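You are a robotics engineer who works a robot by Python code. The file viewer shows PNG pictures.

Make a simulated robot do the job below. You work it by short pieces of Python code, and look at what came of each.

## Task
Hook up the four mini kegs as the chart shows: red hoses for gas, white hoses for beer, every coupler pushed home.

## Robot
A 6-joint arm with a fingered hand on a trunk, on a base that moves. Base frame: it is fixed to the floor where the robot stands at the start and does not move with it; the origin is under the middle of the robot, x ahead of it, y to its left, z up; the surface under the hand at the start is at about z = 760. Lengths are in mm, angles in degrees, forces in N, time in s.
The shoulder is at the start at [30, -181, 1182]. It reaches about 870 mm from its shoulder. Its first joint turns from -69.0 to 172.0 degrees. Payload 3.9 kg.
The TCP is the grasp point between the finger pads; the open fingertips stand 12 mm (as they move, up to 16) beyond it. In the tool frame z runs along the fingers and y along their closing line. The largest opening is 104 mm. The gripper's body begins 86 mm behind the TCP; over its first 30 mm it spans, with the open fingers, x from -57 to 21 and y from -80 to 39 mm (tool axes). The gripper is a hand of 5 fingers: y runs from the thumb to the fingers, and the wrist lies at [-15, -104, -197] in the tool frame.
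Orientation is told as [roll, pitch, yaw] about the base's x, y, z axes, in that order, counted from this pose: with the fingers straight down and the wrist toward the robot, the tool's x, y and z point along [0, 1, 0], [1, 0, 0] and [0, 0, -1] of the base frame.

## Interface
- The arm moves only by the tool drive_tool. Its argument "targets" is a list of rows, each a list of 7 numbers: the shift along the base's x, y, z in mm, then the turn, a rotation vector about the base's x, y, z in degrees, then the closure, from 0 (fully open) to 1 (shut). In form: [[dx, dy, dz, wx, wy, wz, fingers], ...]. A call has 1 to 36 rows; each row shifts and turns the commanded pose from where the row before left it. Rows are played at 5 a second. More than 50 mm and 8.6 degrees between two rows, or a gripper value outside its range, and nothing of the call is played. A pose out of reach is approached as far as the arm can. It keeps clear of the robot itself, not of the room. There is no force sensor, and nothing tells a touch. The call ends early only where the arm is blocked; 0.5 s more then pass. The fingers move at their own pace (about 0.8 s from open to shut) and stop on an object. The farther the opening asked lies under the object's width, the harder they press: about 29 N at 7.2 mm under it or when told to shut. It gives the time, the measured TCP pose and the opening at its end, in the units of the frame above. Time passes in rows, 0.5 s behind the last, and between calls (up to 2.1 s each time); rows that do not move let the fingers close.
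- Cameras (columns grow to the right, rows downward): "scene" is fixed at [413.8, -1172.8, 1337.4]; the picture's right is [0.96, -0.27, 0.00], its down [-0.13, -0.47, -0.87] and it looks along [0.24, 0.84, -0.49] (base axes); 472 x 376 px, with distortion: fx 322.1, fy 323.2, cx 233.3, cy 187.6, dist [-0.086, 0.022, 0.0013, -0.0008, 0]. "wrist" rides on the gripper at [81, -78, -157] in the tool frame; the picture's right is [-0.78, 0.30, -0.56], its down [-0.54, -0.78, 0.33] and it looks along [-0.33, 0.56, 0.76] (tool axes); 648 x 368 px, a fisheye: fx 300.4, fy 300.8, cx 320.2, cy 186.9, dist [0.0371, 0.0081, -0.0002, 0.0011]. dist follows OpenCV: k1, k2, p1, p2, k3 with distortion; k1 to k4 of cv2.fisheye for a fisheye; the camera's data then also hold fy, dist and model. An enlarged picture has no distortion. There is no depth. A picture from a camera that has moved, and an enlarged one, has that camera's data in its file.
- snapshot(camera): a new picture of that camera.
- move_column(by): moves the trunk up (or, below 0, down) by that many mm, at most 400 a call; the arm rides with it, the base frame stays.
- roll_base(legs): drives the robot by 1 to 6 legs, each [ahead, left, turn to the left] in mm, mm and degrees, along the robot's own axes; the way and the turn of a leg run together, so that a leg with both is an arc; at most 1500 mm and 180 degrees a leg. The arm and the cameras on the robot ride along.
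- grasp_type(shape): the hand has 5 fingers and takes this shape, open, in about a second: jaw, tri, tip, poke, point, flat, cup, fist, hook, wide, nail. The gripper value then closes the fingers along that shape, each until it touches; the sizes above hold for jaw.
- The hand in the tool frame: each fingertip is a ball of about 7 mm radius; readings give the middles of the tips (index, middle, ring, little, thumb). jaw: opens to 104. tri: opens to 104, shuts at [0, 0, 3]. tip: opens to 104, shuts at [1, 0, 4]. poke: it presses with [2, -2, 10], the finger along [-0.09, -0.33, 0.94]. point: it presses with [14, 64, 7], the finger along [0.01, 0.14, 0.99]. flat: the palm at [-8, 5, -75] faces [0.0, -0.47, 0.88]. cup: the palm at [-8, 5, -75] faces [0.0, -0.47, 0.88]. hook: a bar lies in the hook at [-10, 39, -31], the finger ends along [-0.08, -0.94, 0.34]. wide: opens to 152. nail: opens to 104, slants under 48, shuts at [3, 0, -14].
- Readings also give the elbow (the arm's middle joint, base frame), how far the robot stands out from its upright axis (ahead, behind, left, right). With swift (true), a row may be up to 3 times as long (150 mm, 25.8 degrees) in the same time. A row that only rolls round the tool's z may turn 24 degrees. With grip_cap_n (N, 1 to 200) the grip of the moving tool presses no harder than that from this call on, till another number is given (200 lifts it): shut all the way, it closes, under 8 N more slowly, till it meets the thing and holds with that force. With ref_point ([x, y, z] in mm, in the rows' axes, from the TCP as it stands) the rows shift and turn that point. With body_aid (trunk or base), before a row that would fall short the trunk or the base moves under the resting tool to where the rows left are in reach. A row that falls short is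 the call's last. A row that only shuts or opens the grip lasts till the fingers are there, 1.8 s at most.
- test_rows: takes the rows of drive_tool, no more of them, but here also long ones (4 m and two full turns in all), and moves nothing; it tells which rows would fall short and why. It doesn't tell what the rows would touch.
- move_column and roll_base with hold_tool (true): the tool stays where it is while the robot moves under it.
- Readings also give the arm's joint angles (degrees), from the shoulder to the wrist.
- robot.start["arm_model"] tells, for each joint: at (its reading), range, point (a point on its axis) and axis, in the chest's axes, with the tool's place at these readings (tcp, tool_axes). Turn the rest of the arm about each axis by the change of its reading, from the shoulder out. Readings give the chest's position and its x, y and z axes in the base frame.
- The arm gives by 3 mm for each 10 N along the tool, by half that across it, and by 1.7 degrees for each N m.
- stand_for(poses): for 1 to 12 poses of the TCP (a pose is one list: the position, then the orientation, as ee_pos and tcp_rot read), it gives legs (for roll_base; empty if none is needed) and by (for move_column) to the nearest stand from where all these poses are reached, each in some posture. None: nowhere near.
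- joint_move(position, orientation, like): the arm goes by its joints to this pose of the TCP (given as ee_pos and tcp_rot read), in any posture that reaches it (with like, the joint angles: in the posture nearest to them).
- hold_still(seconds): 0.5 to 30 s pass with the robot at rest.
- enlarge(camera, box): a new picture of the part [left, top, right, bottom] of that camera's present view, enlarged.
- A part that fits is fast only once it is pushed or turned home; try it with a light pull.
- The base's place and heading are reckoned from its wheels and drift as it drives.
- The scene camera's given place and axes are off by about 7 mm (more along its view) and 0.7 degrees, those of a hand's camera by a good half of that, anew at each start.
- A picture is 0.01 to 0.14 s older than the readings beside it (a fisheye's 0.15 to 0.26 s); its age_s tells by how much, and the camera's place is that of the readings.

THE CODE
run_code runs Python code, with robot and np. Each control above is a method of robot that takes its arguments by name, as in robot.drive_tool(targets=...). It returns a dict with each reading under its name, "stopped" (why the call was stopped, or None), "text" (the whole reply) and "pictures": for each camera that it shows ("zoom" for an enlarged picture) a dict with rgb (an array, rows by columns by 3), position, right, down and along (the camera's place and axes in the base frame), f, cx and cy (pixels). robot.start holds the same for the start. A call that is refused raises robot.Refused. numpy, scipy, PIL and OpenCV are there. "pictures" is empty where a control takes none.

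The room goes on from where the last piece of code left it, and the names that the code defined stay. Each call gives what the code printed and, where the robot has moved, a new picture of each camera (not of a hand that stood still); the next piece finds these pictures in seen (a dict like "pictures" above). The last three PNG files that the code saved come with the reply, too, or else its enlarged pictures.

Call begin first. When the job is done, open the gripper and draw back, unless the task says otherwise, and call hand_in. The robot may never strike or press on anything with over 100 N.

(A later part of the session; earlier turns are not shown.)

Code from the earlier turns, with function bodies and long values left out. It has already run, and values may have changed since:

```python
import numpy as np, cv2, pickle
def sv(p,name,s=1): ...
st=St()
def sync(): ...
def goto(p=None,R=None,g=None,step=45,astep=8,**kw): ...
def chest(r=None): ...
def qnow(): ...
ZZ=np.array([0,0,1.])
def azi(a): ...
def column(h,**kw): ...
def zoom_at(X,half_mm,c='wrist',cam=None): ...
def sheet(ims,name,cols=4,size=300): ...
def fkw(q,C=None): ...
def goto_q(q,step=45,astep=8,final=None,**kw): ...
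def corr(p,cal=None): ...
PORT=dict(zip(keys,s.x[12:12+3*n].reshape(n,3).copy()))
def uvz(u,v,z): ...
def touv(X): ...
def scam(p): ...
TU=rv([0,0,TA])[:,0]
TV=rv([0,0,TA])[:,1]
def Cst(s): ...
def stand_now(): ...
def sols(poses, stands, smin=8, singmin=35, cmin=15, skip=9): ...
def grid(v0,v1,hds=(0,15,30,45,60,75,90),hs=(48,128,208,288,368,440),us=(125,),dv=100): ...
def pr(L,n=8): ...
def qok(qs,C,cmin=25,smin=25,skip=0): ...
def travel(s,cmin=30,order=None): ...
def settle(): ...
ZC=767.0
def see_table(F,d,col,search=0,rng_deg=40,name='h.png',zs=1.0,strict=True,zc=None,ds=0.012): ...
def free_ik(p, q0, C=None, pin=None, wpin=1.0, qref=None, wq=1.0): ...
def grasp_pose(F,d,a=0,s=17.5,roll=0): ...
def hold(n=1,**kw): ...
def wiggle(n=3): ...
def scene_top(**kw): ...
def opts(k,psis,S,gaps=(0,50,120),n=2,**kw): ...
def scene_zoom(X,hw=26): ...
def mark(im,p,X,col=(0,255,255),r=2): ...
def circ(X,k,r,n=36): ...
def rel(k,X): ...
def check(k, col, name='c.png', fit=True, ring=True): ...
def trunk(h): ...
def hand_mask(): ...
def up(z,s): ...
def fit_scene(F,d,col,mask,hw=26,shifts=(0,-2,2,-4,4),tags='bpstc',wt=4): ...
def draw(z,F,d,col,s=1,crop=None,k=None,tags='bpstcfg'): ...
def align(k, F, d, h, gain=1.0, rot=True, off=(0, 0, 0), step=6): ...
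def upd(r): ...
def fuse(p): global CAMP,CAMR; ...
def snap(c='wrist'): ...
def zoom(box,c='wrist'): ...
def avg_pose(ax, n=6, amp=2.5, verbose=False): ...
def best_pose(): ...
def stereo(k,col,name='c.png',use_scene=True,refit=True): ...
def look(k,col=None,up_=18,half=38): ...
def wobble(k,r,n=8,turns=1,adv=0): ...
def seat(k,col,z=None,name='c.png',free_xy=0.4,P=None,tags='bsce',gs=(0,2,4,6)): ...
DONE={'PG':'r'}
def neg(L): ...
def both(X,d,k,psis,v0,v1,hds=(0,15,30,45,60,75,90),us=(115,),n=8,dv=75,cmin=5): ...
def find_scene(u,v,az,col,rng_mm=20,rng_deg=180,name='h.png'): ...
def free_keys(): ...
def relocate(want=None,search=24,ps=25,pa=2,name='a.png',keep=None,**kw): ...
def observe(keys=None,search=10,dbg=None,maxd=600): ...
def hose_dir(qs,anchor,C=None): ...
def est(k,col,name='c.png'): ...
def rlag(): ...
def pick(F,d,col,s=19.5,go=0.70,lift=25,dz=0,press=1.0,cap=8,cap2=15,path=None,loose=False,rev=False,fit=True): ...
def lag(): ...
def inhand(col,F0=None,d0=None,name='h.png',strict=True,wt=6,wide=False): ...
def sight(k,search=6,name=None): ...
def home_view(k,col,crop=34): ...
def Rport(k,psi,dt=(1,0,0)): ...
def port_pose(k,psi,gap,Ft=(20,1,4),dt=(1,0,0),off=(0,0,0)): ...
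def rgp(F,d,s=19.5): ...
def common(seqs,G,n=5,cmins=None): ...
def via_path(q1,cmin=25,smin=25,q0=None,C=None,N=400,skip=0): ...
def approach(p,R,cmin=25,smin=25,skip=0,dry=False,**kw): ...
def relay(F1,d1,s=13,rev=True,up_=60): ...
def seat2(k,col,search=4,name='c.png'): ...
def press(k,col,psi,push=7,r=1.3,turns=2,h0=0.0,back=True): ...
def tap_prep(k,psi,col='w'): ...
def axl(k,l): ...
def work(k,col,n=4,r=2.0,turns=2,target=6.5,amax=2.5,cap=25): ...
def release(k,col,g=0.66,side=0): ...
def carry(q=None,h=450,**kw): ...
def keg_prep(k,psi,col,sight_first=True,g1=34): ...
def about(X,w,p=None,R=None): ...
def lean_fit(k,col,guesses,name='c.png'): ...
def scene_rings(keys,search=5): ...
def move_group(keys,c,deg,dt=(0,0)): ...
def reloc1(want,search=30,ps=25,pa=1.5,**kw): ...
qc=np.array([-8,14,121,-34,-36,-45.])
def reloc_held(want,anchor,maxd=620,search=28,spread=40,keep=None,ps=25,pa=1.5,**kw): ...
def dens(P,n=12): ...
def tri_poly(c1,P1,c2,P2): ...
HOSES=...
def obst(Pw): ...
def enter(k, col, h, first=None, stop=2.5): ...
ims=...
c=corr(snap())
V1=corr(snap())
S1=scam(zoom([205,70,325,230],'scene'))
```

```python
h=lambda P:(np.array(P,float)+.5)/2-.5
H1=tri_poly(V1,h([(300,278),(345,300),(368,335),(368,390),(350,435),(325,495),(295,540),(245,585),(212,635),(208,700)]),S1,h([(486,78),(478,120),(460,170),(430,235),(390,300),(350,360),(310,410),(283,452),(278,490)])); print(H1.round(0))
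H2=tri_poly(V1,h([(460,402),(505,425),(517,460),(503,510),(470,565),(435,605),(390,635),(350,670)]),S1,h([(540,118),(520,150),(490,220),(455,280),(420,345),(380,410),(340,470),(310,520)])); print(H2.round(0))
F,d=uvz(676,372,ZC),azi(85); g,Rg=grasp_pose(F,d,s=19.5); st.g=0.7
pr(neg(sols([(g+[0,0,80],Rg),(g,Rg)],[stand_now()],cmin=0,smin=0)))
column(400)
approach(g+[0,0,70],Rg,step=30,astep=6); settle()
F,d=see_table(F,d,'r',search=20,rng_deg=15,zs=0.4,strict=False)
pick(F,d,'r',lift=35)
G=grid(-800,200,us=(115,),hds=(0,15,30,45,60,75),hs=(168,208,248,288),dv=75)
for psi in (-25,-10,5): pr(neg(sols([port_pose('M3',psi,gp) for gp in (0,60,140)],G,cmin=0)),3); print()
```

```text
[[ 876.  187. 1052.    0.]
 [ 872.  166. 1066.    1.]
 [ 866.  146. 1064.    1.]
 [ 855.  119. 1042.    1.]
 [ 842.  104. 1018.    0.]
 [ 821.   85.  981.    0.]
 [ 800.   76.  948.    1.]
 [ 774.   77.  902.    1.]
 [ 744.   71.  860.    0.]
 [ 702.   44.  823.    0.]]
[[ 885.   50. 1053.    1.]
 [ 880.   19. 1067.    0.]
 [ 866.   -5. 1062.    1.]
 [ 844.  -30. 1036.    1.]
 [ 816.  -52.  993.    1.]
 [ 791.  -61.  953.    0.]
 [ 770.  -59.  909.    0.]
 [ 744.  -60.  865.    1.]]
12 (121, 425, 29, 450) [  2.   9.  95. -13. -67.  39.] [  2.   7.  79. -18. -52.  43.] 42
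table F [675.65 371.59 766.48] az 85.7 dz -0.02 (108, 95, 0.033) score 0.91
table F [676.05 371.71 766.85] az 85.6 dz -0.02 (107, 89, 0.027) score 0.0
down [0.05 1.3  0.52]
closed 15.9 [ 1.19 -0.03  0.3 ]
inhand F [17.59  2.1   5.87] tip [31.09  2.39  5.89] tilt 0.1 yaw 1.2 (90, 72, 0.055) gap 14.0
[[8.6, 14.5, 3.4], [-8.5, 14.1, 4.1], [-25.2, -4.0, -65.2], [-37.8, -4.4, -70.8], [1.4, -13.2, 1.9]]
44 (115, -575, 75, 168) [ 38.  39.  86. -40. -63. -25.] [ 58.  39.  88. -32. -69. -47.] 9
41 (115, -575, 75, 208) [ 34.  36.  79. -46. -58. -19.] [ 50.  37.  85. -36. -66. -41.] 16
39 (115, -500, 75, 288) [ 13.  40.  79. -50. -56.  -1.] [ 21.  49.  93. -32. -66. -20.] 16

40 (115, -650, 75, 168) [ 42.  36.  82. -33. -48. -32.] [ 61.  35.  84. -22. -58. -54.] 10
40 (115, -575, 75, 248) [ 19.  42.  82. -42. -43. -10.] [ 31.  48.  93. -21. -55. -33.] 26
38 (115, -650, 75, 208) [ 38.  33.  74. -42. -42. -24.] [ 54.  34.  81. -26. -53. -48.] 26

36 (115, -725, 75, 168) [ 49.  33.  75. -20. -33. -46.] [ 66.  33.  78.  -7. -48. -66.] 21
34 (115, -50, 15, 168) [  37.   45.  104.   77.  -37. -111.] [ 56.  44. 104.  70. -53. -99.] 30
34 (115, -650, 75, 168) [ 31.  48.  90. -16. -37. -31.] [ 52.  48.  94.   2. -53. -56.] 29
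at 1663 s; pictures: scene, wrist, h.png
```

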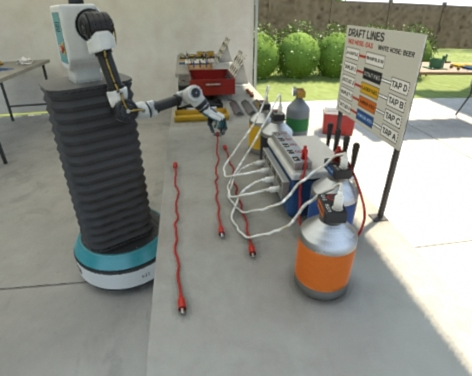

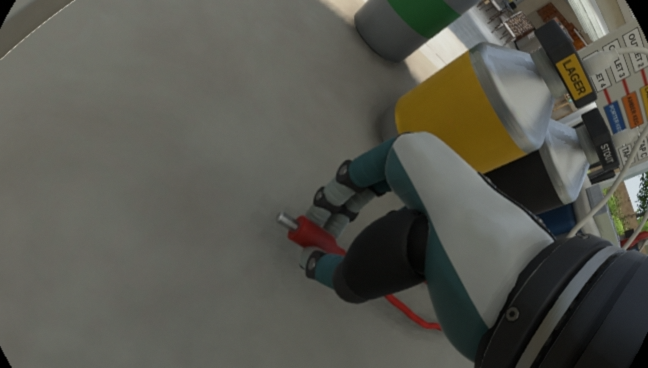

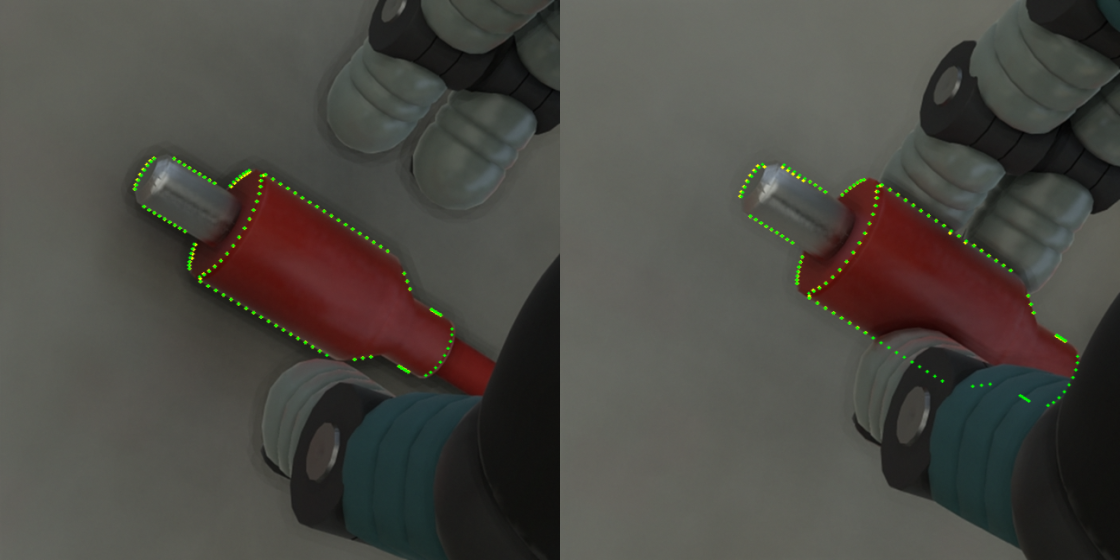

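```python
HOSES['w1']=dens(np.vstack([[[875,206,1026]],H1[:,:3]]),3); HOSES['w2']=dens(np.vstack([[[894,53,1026]],H2[:,:3]]),3)
column(448)
s0=stand_now()
def hand_at(q,s): return touv(fkw(q,Cst(s))[0]).round()
qm=free_ik(uvz(610,330,1080),qc,pin=-ZZ,wpin=3,qref=qc); print(qm.round(),touv(fkw(qm)[0]).round(),(fkw(qm)[1].T@np.array([TU,TV,ZZ]).T).round(1))
print(qok([qnow(),qm],chest())); hose_dir([qnow(),qm],(640,0,770))
for s in [(115,100,29),(115,-150,40),(115,-380,55),(115,-575,72)]: print(s,hand_at(qm,(*s,448)))
```

```text
[-27.   8. 120. -81. -26.  -4.] [ 610.  330. 1080.] [[ 0.  -0.  -1. ]
 [ 0.5  0.9  0. ]
 [ 0.9 -0.5  0. ]]
(np.float64(86.53749719877055), np.float64(54.59139138681398), np.float64(33.9938282120888))
[671. 355. 856.] down [-0. -0.  1.] anchor [-1.  -0.   0.2] 366
[676. 317. 899.] down [ 0.3 -0.2  0.9] anchor [-0.7 -0.3  0.6] 344
[668. 299. 958.] down [ 0.7 -0.3  0.7] anchor [-0.3 -0.6  0.7] 354
[ 646.  304. 1022.] down [ 0.9 -0.2  0.3] anchor [ 0.3 -0.7  0.6] 395
[ 610.  330. 1080.] down [ 1. -0. -0.] anchor [ 0.7 -0.6  0.4] 454
(115, 100, 29) [ 607.    0. 1077.]
(115, -150, 40) [ 617. -154. 1077.]
(115, -380, 55) [ 601. -254. 1077.]
(115, -575, 72) [ 543. -313. 1077.]
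at 1664 s; pictures: scene, wrist
```

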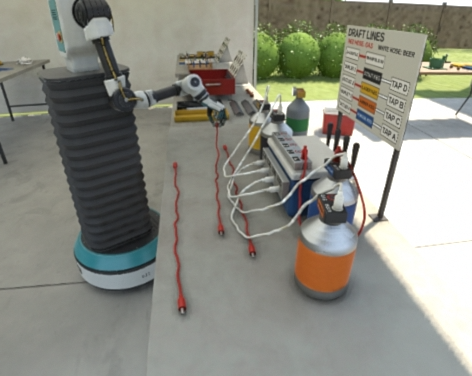

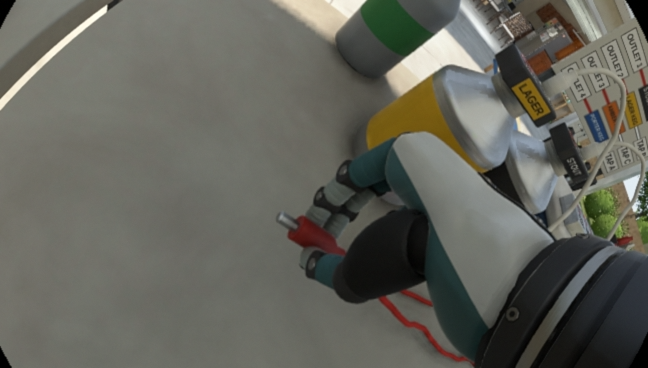

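```python
import glob
import ast,re
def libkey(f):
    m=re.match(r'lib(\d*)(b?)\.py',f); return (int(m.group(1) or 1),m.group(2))
DEFS={}
for f in sorted(glob.glob('lib*.py'),key=libkey):
    src=open(f).read()
    try: tr=ast.parse(src)
    except Exception as e: print(f,e); continue
    for nd in tr.body:
        if isinstance(nd,ast.FunctionDef): DEFS[nd.name]=(f,ast.get_source_segment(src,nd))
def src(*ns):
    for n in ns:
        if n in DEFS: print('#',DEFS[n][0], globals()[n].__code__.co_filename if n in globals() else None); print(DEFS[n][1])
        else: print('# none',n)
src('sync','goto_q','travel','inhand','approach','port_pose','trunk','keg_prep','enter','work','release','press')
```

```text
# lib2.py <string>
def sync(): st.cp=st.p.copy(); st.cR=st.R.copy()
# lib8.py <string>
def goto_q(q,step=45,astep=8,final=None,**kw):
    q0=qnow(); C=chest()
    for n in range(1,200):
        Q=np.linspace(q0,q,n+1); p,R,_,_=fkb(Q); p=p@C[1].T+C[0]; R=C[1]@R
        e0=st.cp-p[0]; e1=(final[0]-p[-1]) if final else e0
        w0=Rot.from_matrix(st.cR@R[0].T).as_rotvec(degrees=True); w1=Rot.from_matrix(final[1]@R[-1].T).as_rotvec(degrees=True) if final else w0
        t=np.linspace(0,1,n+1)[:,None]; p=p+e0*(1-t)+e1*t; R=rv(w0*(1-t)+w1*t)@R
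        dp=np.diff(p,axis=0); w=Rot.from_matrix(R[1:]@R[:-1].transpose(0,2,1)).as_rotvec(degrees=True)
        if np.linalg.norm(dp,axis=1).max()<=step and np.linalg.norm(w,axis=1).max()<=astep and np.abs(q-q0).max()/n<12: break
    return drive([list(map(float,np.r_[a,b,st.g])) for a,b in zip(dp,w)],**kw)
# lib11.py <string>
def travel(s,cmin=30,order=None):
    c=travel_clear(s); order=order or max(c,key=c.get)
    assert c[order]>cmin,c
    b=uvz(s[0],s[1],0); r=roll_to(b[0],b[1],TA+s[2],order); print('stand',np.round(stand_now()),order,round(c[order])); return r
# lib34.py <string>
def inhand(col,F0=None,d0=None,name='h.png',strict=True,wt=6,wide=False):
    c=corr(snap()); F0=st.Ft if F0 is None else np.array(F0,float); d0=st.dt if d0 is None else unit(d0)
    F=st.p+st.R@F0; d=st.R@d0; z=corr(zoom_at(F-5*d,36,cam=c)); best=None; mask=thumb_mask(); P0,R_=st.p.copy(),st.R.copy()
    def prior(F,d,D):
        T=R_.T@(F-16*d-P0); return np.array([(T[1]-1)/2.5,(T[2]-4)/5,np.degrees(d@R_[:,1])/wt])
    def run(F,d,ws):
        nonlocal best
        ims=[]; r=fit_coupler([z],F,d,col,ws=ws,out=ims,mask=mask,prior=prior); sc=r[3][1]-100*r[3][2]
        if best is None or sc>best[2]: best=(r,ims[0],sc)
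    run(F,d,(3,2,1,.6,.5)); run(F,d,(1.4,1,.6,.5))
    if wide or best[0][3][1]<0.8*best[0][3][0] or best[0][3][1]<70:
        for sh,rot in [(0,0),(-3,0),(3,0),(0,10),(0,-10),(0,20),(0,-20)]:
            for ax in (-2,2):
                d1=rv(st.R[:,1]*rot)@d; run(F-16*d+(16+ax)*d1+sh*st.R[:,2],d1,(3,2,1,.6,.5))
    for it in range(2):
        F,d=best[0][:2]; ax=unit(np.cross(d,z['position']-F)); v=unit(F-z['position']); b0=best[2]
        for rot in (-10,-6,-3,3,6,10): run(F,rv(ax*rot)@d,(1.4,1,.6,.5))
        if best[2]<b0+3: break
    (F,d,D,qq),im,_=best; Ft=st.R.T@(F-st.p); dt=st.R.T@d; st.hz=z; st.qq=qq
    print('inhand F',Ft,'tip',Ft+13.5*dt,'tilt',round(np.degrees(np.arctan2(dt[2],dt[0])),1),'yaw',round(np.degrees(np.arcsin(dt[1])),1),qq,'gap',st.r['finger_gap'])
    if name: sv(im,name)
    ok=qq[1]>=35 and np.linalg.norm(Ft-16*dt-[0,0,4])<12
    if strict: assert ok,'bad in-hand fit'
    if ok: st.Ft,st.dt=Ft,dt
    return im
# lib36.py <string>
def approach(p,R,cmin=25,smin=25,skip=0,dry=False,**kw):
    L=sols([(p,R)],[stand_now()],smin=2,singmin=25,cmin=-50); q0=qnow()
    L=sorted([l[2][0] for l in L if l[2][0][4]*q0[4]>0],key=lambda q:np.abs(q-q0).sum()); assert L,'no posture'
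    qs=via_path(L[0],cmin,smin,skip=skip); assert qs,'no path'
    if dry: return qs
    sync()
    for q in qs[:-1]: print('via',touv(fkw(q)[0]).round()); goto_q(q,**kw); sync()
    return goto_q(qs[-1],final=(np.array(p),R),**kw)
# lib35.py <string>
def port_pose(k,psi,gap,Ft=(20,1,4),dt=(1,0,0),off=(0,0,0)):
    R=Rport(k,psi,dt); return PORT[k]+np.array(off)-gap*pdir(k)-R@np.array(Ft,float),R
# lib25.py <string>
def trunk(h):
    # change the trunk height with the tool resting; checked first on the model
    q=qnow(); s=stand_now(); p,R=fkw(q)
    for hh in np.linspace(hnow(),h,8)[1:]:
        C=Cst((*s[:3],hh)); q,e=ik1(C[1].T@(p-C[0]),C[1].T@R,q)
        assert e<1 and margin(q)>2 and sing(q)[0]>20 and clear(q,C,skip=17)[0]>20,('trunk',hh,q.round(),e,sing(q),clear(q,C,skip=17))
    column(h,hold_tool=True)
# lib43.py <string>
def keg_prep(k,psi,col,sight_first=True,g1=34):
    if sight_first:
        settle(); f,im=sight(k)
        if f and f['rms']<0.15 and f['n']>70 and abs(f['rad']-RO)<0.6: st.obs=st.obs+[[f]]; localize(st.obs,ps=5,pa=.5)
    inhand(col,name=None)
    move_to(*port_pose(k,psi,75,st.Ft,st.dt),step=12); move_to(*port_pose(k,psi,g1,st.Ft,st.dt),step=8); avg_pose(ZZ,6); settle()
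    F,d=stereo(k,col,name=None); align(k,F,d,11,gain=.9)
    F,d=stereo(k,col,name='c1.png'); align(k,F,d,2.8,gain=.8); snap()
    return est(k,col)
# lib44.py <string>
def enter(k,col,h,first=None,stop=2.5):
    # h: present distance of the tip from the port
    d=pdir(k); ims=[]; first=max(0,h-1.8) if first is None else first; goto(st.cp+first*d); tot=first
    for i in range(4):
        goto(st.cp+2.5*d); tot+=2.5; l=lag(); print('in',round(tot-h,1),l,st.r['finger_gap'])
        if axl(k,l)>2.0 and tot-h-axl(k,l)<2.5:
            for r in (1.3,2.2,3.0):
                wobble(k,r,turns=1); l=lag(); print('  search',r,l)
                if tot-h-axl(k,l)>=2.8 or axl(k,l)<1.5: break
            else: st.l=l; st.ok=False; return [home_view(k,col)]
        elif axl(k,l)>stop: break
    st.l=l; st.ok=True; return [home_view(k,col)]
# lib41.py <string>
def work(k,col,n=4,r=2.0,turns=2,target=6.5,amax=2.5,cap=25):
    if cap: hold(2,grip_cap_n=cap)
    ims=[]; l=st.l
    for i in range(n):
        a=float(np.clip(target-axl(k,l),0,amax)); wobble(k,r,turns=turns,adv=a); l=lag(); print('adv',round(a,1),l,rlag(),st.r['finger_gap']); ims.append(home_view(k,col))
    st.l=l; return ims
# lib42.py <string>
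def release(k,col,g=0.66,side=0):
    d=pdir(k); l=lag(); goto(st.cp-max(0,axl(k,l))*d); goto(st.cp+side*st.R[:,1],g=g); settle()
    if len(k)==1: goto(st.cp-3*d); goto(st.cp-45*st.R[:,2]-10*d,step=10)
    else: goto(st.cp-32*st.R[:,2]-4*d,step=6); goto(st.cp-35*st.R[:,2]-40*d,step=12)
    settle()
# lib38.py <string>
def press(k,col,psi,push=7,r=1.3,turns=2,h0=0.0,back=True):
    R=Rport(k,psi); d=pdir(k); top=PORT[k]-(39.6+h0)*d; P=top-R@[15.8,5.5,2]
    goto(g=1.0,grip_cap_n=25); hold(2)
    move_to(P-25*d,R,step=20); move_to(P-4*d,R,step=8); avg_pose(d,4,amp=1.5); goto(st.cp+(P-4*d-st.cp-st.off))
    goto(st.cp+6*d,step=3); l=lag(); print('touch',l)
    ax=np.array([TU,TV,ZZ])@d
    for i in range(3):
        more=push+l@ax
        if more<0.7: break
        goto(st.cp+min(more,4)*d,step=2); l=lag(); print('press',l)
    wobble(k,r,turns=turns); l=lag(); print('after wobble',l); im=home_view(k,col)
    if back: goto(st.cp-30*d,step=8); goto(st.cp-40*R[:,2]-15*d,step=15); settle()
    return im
at 1664 s; pictures: none, as the robot has not moved
```

```python
src('drive','column','carry','roll_to','move_to','goto','via_path','clear','qok','pick','see_table','grasp_pose','relay','plan_free','free_ik','hose_dir','find_view','relocate','align','est','common','grid')
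```

```text
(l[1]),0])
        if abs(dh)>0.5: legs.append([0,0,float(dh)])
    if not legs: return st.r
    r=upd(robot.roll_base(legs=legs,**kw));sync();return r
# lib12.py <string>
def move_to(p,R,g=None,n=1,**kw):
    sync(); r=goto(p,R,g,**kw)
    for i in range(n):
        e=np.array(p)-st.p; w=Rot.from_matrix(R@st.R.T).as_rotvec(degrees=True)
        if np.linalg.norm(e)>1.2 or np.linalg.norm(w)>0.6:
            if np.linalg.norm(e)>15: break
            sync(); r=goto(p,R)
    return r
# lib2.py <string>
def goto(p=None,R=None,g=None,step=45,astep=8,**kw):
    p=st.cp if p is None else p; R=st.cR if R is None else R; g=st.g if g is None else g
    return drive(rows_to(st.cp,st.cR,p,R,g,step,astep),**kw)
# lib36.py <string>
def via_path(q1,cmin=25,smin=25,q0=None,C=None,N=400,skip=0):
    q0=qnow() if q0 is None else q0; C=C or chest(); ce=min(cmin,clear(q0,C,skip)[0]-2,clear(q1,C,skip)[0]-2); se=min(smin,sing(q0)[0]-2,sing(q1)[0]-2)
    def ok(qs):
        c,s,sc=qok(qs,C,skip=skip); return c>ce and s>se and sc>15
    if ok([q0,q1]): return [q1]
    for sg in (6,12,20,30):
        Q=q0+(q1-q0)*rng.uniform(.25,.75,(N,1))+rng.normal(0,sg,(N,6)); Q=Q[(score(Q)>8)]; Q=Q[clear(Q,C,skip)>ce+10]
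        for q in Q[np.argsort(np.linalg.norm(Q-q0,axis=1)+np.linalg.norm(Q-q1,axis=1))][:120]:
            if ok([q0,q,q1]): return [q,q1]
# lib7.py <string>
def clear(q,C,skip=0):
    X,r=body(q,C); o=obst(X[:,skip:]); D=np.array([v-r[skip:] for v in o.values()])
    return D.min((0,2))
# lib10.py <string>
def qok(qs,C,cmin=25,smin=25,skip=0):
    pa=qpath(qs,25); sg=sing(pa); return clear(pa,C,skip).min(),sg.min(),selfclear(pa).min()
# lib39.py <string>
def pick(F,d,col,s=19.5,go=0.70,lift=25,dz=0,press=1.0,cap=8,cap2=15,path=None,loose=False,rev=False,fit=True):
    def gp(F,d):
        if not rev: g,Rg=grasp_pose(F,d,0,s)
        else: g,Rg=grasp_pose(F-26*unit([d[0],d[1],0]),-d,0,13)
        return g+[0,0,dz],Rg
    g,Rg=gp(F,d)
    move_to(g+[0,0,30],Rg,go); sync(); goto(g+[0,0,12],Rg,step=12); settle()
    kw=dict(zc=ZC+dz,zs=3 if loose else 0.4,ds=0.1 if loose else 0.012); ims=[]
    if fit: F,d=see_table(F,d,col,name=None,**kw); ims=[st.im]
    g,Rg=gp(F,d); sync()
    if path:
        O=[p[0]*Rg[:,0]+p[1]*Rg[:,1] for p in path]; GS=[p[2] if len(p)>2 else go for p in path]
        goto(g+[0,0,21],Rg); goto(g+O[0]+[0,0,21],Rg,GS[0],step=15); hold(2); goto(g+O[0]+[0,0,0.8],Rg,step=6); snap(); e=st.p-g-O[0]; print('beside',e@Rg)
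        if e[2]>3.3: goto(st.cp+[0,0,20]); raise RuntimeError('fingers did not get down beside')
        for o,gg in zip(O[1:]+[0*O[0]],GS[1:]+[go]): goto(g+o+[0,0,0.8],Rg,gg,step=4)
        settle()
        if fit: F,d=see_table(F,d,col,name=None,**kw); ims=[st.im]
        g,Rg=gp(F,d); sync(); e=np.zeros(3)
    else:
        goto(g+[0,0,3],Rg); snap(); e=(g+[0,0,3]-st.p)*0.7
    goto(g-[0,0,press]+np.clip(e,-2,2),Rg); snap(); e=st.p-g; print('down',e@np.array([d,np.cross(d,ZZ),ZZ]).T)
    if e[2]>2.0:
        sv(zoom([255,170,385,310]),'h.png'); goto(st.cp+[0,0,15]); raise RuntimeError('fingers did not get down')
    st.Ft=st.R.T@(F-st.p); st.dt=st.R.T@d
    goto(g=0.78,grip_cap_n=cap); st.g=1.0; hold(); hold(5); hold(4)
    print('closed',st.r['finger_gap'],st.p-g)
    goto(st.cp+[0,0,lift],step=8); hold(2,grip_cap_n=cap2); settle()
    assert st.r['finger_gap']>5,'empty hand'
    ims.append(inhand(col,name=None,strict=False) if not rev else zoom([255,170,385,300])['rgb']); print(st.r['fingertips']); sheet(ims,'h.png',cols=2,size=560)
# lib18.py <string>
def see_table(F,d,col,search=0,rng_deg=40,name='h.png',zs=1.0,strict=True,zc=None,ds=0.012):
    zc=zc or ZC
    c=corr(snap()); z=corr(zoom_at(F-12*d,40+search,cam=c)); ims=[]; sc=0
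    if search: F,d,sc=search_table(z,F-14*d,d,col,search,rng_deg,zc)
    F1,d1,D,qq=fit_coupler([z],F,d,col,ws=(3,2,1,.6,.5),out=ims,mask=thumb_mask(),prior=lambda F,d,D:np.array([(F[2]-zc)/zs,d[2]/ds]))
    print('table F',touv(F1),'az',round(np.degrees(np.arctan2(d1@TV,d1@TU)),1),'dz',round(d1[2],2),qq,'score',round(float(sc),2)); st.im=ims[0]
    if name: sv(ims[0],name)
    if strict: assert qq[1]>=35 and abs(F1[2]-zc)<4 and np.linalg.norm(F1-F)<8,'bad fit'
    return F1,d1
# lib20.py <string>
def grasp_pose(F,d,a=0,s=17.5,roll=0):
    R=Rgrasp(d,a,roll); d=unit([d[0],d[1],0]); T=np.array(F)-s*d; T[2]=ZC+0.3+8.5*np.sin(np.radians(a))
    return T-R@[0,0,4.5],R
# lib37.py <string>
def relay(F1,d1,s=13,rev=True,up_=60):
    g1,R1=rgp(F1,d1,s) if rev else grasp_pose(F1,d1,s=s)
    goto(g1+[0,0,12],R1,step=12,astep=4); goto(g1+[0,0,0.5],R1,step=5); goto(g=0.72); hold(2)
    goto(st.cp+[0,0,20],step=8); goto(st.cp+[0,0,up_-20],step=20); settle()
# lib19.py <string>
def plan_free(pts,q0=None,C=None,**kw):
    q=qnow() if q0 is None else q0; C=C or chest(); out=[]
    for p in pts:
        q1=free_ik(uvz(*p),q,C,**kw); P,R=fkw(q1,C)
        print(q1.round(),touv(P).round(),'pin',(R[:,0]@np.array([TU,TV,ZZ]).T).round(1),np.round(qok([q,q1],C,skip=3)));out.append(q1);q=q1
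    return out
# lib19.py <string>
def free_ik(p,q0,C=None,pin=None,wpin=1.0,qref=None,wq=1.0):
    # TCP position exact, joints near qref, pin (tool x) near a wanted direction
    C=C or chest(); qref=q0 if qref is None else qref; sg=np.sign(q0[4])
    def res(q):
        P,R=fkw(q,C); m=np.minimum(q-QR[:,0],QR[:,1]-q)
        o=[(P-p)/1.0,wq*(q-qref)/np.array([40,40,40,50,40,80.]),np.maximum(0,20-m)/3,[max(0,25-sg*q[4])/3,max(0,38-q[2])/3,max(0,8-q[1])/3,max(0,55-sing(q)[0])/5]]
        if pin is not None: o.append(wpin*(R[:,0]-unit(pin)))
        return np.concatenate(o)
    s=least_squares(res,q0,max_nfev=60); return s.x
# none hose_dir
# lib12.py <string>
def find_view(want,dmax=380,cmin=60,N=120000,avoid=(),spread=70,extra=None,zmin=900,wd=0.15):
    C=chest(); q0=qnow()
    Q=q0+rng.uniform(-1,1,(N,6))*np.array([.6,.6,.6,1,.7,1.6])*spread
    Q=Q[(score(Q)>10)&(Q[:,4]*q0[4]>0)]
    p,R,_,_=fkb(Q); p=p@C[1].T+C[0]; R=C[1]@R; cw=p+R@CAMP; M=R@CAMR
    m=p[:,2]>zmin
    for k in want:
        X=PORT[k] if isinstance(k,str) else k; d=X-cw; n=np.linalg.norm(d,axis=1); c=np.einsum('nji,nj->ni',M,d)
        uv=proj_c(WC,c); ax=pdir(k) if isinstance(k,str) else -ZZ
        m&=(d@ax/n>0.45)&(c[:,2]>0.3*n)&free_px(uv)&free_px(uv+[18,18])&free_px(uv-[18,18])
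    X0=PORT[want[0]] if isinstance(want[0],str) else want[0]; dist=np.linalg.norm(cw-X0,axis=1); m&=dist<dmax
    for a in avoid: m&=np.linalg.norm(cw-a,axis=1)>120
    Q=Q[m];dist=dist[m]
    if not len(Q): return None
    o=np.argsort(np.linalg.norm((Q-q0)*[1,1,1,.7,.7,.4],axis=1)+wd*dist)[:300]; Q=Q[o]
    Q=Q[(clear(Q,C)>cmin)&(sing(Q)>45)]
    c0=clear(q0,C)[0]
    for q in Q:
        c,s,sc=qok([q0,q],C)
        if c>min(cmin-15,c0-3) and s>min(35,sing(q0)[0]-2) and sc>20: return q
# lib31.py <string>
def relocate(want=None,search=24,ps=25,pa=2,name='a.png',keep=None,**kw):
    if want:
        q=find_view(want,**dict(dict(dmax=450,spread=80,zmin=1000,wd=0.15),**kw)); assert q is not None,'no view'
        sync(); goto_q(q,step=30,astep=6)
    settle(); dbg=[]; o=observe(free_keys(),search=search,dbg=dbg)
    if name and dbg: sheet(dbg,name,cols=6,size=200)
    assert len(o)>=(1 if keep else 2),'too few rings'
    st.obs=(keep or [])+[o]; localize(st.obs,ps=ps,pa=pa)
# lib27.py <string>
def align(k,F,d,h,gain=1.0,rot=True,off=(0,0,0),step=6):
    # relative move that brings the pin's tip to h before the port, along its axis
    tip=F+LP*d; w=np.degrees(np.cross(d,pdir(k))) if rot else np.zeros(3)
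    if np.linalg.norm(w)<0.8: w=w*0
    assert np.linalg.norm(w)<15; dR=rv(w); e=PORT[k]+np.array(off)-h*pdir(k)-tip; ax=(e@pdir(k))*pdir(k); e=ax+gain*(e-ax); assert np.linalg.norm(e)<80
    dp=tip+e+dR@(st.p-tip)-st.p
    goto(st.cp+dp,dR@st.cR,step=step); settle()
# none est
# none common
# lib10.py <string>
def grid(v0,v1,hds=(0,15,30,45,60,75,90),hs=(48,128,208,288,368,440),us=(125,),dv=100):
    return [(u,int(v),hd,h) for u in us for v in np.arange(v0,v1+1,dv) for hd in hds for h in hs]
at 1664 s; pictures: none, as the robot has not moved
```

```python
src('drive','column','carry','roll_to','travel_clear','obst','body','sols','pr','neg','scene_top','find_scene','wobble','lag','home_view','Rport')
print(st.p, touv(st.p), stand_now(), qnow().round())
```

```text
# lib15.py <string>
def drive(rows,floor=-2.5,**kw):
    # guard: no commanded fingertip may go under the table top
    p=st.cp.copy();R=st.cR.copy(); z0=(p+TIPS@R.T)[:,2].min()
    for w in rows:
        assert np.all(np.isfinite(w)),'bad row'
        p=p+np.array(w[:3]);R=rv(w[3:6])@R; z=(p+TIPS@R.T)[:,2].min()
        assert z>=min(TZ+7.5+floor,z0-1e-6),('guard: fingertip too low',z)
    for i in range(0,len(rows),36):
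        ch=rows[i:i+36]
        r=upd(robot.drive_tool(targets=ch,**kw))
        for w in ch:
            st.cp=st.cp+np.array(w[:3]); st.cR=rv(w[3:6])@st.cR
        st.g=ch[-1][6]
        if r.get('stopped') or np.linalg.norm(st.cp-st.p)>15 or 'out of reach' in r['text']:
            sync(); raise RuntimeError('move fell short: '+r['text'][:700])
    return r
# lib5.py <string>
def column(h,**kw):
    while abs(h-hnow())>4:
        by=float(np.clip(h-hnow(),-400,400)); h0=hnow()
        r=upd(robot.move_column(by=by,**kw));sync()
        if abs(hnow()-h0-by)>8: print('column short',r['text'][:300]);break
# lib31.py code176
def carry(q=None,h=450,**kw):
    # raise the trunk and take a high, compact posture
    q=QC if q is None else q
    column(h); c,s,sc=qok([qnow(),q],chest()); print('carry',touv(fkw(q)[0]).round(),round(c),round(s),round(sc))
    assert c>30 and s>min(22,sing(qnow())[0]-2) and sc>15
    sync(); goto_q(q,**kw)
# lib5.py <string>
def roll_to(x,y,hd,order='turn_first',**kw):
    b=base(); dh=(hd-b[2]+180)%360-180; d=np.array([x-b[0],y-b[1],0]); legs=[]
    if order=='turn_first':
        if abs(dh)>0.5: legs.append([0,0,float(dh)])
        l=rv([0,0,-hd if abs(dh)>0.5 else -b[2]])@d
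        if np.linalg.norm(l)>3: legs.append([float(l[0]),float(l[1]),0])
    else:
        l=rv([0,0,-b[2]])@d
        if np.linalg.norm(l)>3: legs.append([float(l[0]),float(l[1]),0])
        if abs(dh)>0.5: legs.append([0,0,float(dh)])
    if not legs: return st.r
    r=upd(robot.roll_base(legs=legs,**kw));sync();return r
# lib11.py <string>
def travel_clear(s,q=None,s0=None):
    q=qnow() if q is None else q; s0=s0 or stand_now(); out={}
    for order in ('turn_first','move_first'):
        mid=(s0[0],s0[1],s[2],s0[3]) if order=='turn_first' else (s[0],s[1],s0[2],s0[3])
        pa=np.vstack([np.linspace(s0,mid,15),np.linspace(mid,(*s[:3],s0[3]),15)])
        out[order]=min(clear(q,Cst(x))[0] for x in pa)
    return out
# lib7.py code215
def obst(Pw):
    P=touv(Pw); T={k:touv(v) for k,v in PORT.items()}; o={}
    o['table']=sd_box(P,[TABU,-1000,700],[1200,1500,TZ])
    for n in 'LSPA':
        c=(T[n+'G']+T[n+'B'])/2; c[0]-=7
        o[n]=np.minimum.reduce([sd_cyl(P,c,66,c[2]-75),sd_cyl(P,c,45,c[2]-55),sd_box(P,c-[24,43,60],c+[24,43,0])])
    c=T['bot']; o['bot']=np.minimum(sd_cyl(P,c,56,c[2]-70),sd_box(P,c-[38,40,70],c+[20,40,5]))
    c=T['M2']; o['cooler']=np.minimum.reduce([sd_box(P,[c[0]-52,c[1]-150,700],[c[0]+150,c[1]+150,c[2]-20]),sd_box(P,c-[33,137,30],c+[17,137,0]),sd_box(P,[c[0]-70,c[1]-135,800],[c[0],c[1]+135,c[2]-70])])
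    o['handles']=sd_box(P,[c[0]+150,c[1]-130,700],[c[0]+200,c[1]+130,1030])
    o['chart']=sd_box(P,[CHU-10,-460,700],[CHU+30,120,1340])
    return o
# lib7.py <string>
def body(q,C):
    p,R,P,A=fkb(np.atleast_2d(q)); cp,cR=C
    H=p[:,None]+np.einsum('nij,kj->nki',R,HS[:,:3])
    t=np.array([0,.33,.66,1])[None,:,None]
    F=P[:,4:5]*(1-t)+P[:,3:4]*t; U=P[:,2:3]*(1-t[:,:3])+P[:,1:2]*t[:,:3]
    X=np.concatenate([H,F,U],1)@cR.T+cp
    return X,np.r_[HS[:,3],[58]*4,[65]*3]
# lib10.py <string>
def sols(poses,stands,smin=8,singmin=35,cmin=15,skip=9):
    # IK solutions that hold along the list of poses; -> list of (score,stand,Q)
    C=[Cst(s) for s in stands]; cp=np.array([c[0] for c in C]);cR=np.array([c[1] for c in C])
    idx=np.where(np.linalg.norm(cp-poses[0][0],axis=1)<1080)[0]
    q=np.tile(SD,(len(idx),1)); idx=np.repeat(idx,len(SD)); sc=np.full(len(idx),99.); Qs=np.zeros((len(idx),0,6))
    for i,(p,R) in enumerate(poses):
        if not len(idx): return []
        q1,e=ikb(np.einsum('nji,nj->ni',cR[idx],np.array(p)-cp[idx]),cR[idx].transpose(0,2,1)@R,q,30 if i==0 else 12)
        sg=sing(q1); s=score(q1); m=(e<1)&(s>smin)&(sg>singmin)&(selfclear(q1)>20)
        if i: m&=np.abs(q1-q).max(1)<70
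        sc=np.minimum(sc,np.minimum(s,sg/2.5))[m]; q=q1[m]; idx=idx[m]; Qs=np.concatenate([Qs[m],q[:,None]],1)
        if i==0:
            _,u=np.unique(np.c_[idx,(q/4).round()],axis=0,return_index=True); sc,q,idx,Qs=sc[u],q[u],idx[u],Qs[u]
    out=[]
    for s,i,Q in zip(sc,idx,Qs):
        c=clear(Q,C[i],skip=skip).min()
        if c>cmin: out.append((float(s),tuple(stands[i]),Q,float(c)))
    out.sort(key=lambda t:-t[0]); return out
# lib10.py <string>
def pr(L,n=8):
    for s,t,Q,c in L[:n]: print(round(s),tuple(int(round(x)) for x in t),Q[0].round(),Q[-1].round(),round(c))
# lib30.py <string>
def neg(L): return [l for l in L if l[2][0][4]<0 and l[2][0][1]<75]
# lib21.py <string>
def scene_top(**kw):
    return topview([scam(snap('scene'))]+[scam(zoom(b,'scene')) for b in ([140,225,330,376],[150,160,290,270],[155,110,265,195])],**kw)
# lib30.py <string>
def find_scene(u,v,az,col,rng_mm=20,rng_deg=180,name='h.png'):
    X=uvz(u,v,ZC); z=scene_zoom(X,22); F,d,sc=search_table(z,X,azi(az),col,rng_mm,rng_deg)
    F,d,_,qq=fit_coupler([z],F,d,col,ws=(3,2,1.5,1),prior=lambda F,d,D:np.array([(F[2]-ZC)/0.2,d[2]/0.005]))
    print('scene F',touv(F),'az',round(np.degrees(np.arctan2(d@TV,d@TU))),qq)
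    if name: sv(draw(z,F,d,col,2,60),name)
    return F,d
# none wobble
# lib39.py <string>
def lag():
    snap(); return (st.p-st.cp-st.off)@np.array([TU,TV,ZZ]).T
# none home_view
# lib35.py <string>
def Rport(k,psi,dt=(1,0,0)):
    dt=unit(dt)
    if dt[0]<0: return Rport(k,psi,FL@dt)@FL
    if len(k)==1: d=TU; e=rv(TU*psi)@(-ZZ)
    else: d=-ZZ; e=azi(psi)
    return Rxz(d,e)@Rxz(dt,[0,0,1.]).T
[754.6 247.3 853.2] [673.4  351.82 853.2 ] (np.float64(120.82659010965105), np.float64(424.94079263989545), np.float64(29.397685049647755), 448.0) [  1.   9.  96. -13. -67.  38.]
at 1664 s; pictures: none, as the robot has not moved
```

```python
print(qm.round(), np.round(qok([qnow(),qm],chest(),skip=3)))
sync(); goto_q(qm,step=20,astep=4); settle(); print(touv(st.p).round(), st.r['finger_gap']); inhand('r')
```

```text
[-27.   8. 120. -81. -26.  -4.] [107.  55.  34.]
[ 613.  327. 1079.] 13.3
inhand F [18.62  2.99  4.59] tip [32.08  3.92  4.06] tilt -2.3 yaw 3.9 (91, 82, 0.048) gap 13.3
at 1672 s; pictures: scene, wrist, h.png
```

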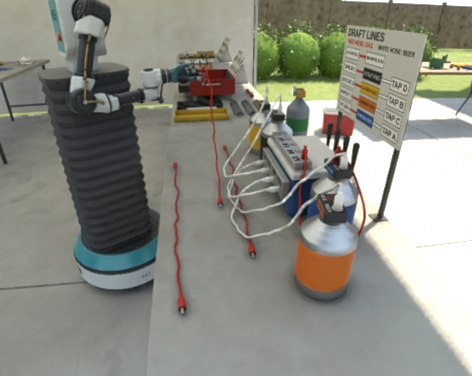

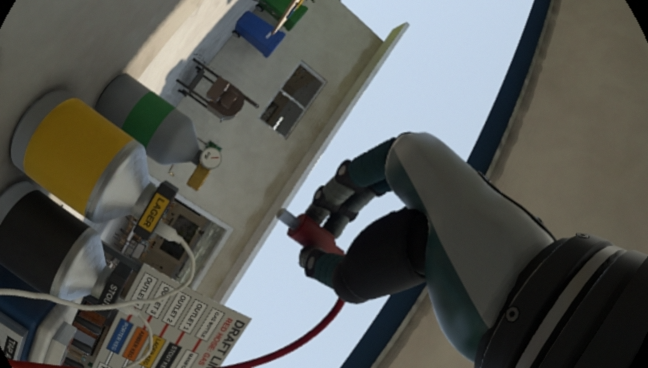

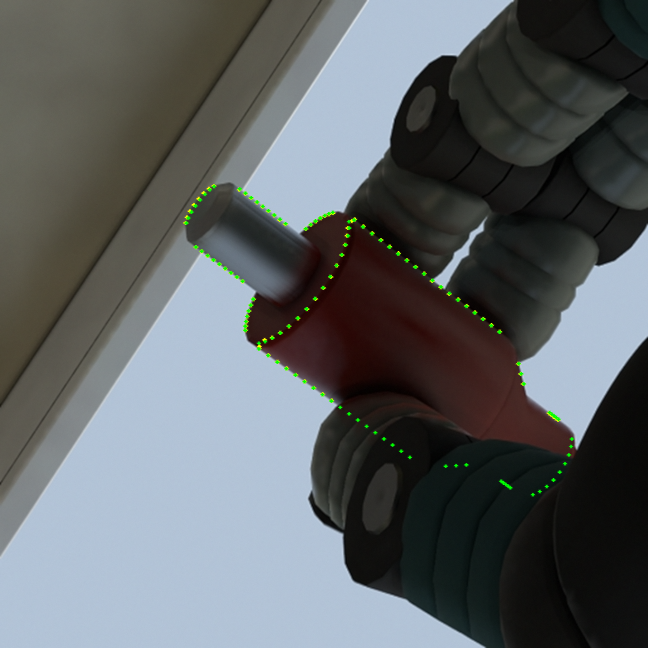

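```python
ims=[]
for s in [(115,100,29),(115,-150,40)]:
    travel(s); print(touv(st.p).round(),st.r['finger_gap']); ims.append(zoom([100,20,400,330],'scene')['rgb'])
sheet(ims,'a.png',cols=2,size=600)
```

```text
stand [110. 102.  30. 448.] turn_first 201
[ 607.    8. 1078.] 13.2
stand [ 109. -148.   40.  448.] turn_first 201
[ 614. -159. 1077.] 13.8
at 1679 s; pictures: scene, wrist, a.png
```

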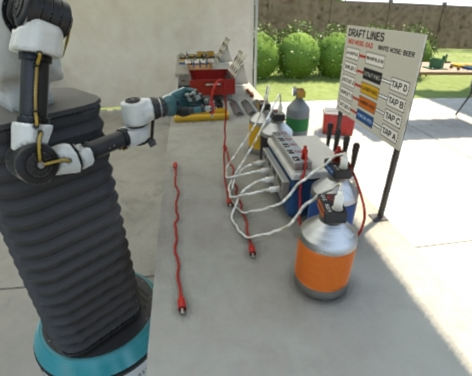

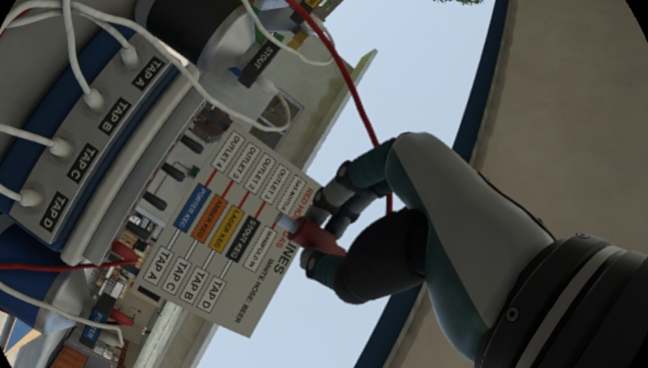

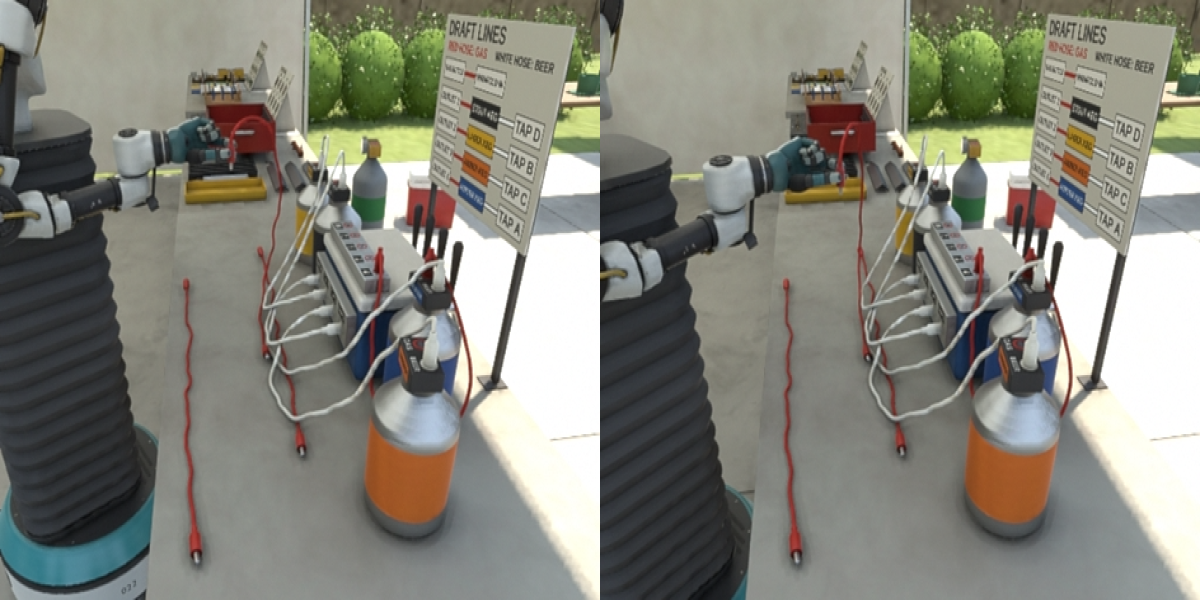

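```python
z=zoom([190,150,300,270],'scene'); sv(z['rgb'],'a.png')
src('topview','scene_zoom','onplane')
F,d=find_scene(635,-200,-90,'r',rng_mm=40,rng_deg=40)
```

```text
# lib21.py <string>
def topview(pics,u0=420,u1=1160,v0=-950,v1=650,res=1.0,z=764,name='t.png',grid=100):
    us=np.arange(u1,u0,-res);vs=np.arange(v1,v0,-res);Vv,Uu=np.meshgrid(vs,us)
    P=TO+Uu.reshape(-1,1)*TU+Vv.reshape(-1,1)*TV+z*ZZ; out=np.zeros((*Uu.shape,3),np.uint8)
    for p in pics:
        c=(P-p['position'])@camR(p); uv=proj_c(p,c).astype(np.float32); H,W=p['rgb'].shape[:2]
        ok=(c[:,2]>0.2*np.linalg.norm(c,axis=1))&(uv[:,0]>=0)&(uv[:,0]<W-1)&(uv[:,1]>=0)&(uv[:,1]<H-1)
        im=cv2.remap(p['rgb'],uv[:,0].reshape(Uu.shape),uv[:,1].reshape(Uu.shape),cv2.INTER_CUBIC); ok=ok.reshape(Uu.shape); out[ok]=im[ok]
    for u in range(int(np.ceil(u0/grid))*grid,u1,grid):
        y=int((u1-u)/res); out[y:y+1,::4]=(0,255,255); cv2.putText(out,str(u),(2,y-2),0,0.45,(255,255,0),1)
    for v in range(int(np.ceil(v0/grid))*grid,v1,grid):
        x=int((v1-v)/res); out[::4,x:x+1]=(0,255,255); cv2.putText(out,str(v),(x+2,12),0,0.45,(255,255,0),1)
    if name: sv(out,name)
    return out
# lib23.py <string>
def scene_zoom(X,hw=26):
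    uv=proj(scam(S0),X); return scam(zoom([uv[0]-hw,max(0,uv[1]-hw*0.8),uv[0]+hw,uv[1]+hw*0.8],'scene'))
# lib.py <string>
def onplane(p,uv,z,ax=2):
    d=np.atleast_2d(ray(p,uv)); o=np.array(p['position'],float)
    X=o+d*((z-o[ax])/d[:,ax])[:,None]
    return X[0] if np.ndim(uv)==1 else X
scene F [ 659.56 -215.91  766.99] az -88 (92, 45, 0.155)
at 1680 s; pictures: a.png, h.png
```

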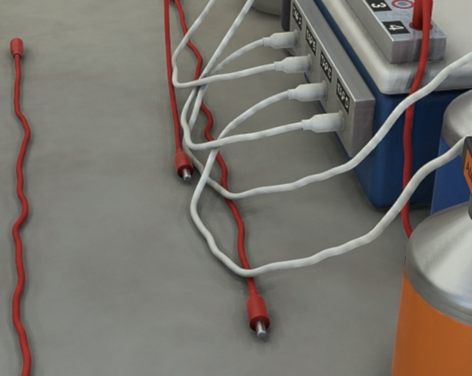

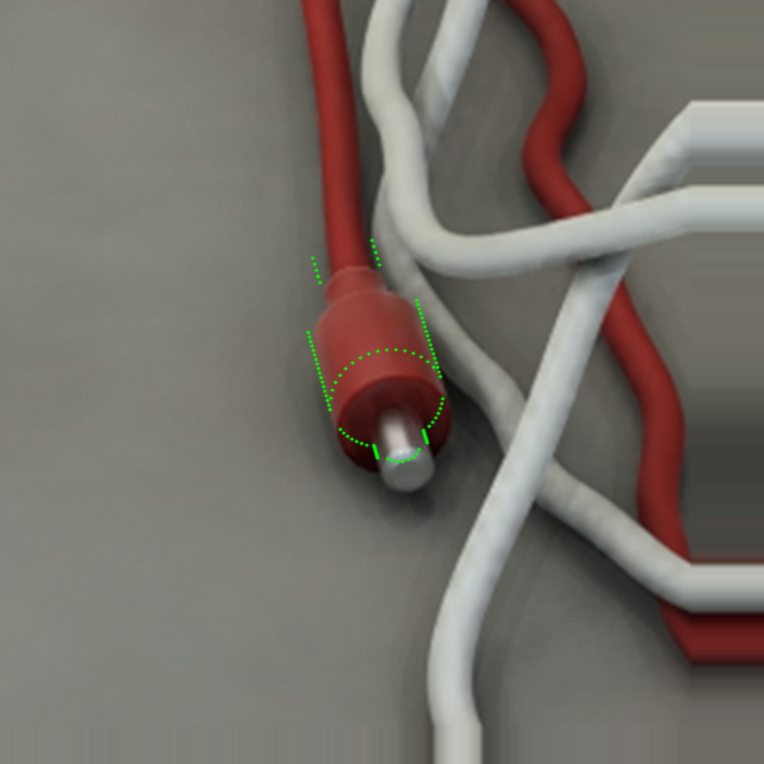

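```python
ims=[]
for s in [(115,-100,0),(115,-330,-3)]:
    travel(s); print(touv(st.p).round(),st.r['finger_gap']); ims.append(zoom([100,20,400,330],'scene')['rgb'])
sheet(ims,'a.png',cols=2,size=600)
```

```text
stand [ 118. -102.   -0.  448.] turn_first 201
[ 498. -428. 1078.] 13.3
stand [ 120. -327.   -3.  448.] turn_first 218
[ 481. -675. 1078.] 12.8
at 1687 s; pictures: scene, wrist, a.png
```

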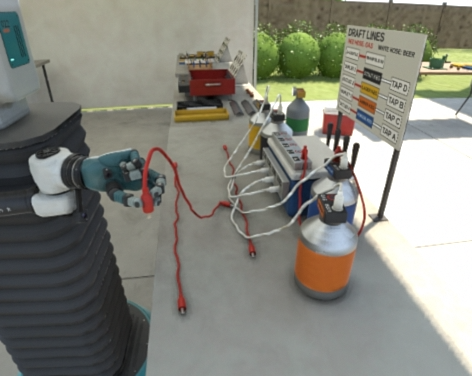

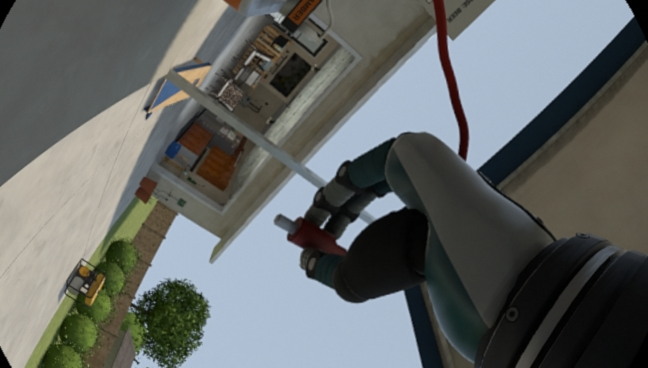

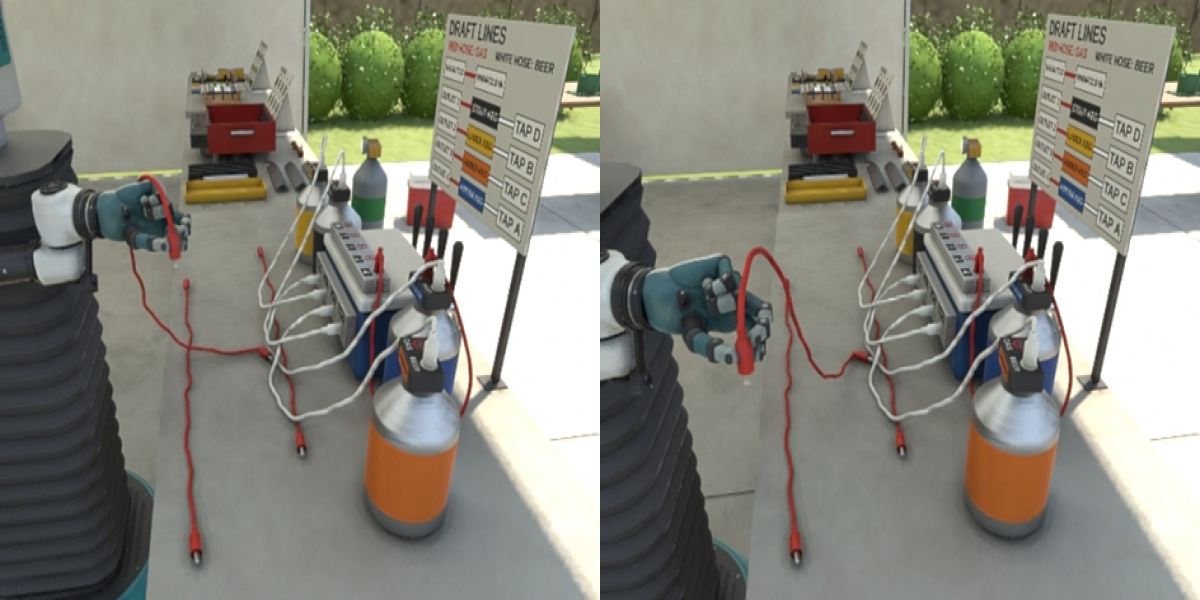

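```python
ims=[]
for s in [(115,-480,-3),(115,-600,-3)]:
    travel(s); print(touv(st.p).round(),st.r['finger_gap']); ims.append(zoom([60,60,360,370],'scene')['rgb'])
sheet(ims,'a.png',cols=2,size=600)
```

```text
stand [ 110. -485.   -3.  448.] turn_first 221
[ 476. -829. 1079.] 12.8
stand [ 117. -602.   -3.  448.] turn_first 223
[ 481. -946. 1078.] 12.5
at 1693 s; pictures: scene, wrist, a.png
```

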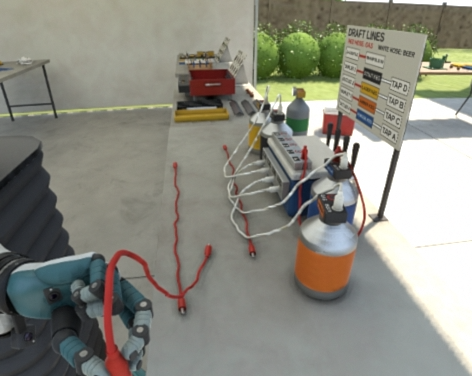

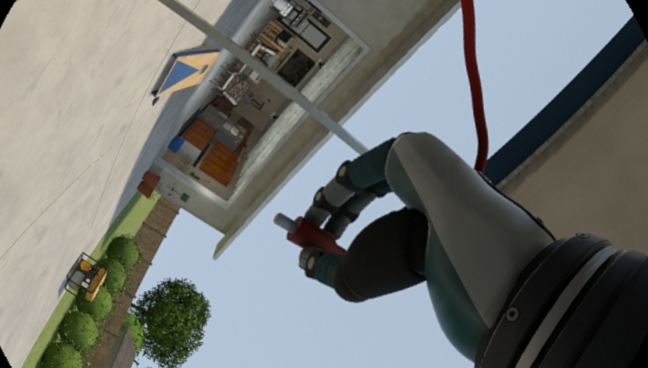

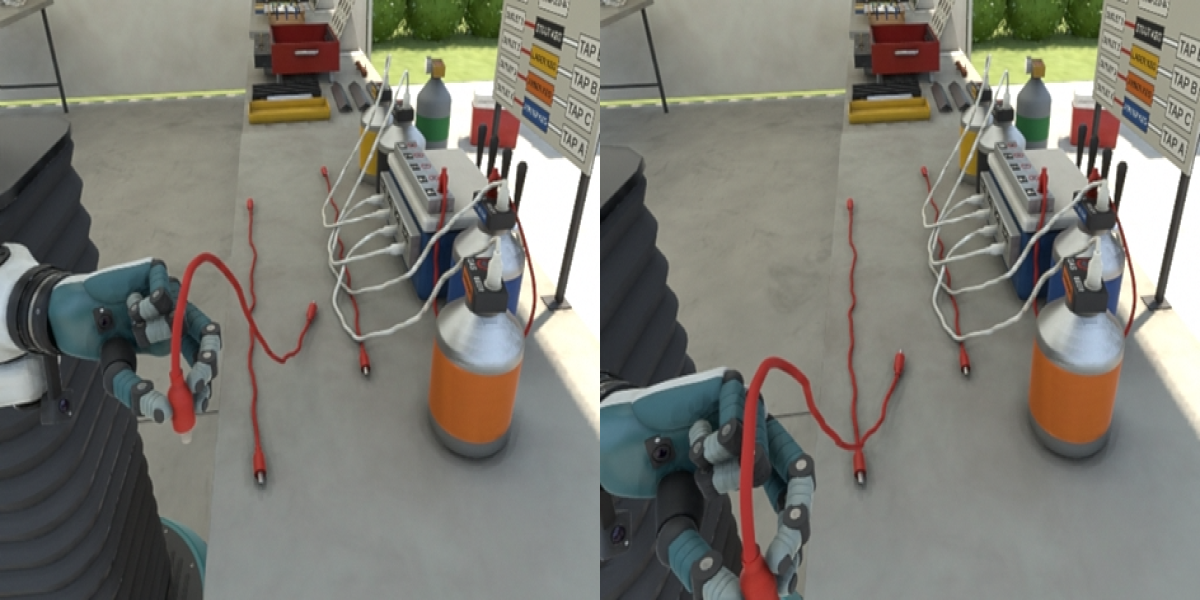

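```python
ims=[]
for s in [(115,-575,30),(115,-575,72)]:
    travel(s); print(touv(st.p).round(),st.r['finger_gap']); ims.append(zoom([60,60,360,370],'scene')['rgb'])
sheet(ims,'a.png',cols=2,size=600); inhand('r')
```

```text
stand [ 117. -575.   29.  448.] turn_first 199
[ 608. -679. 1079.] 13.0
stand [ 114. -575.   72.  448.] move_first 193
[ 548. -319. 1080.] 12.6
inhand F [17.85  1.29  7.61] tip [31.32  1.37  8.61] tilt 4.3 yaw 0.3 (91, 81, 0.044) gap 12.6
at 1699 s; pictures: scene, wrist, a.png, h.png
```

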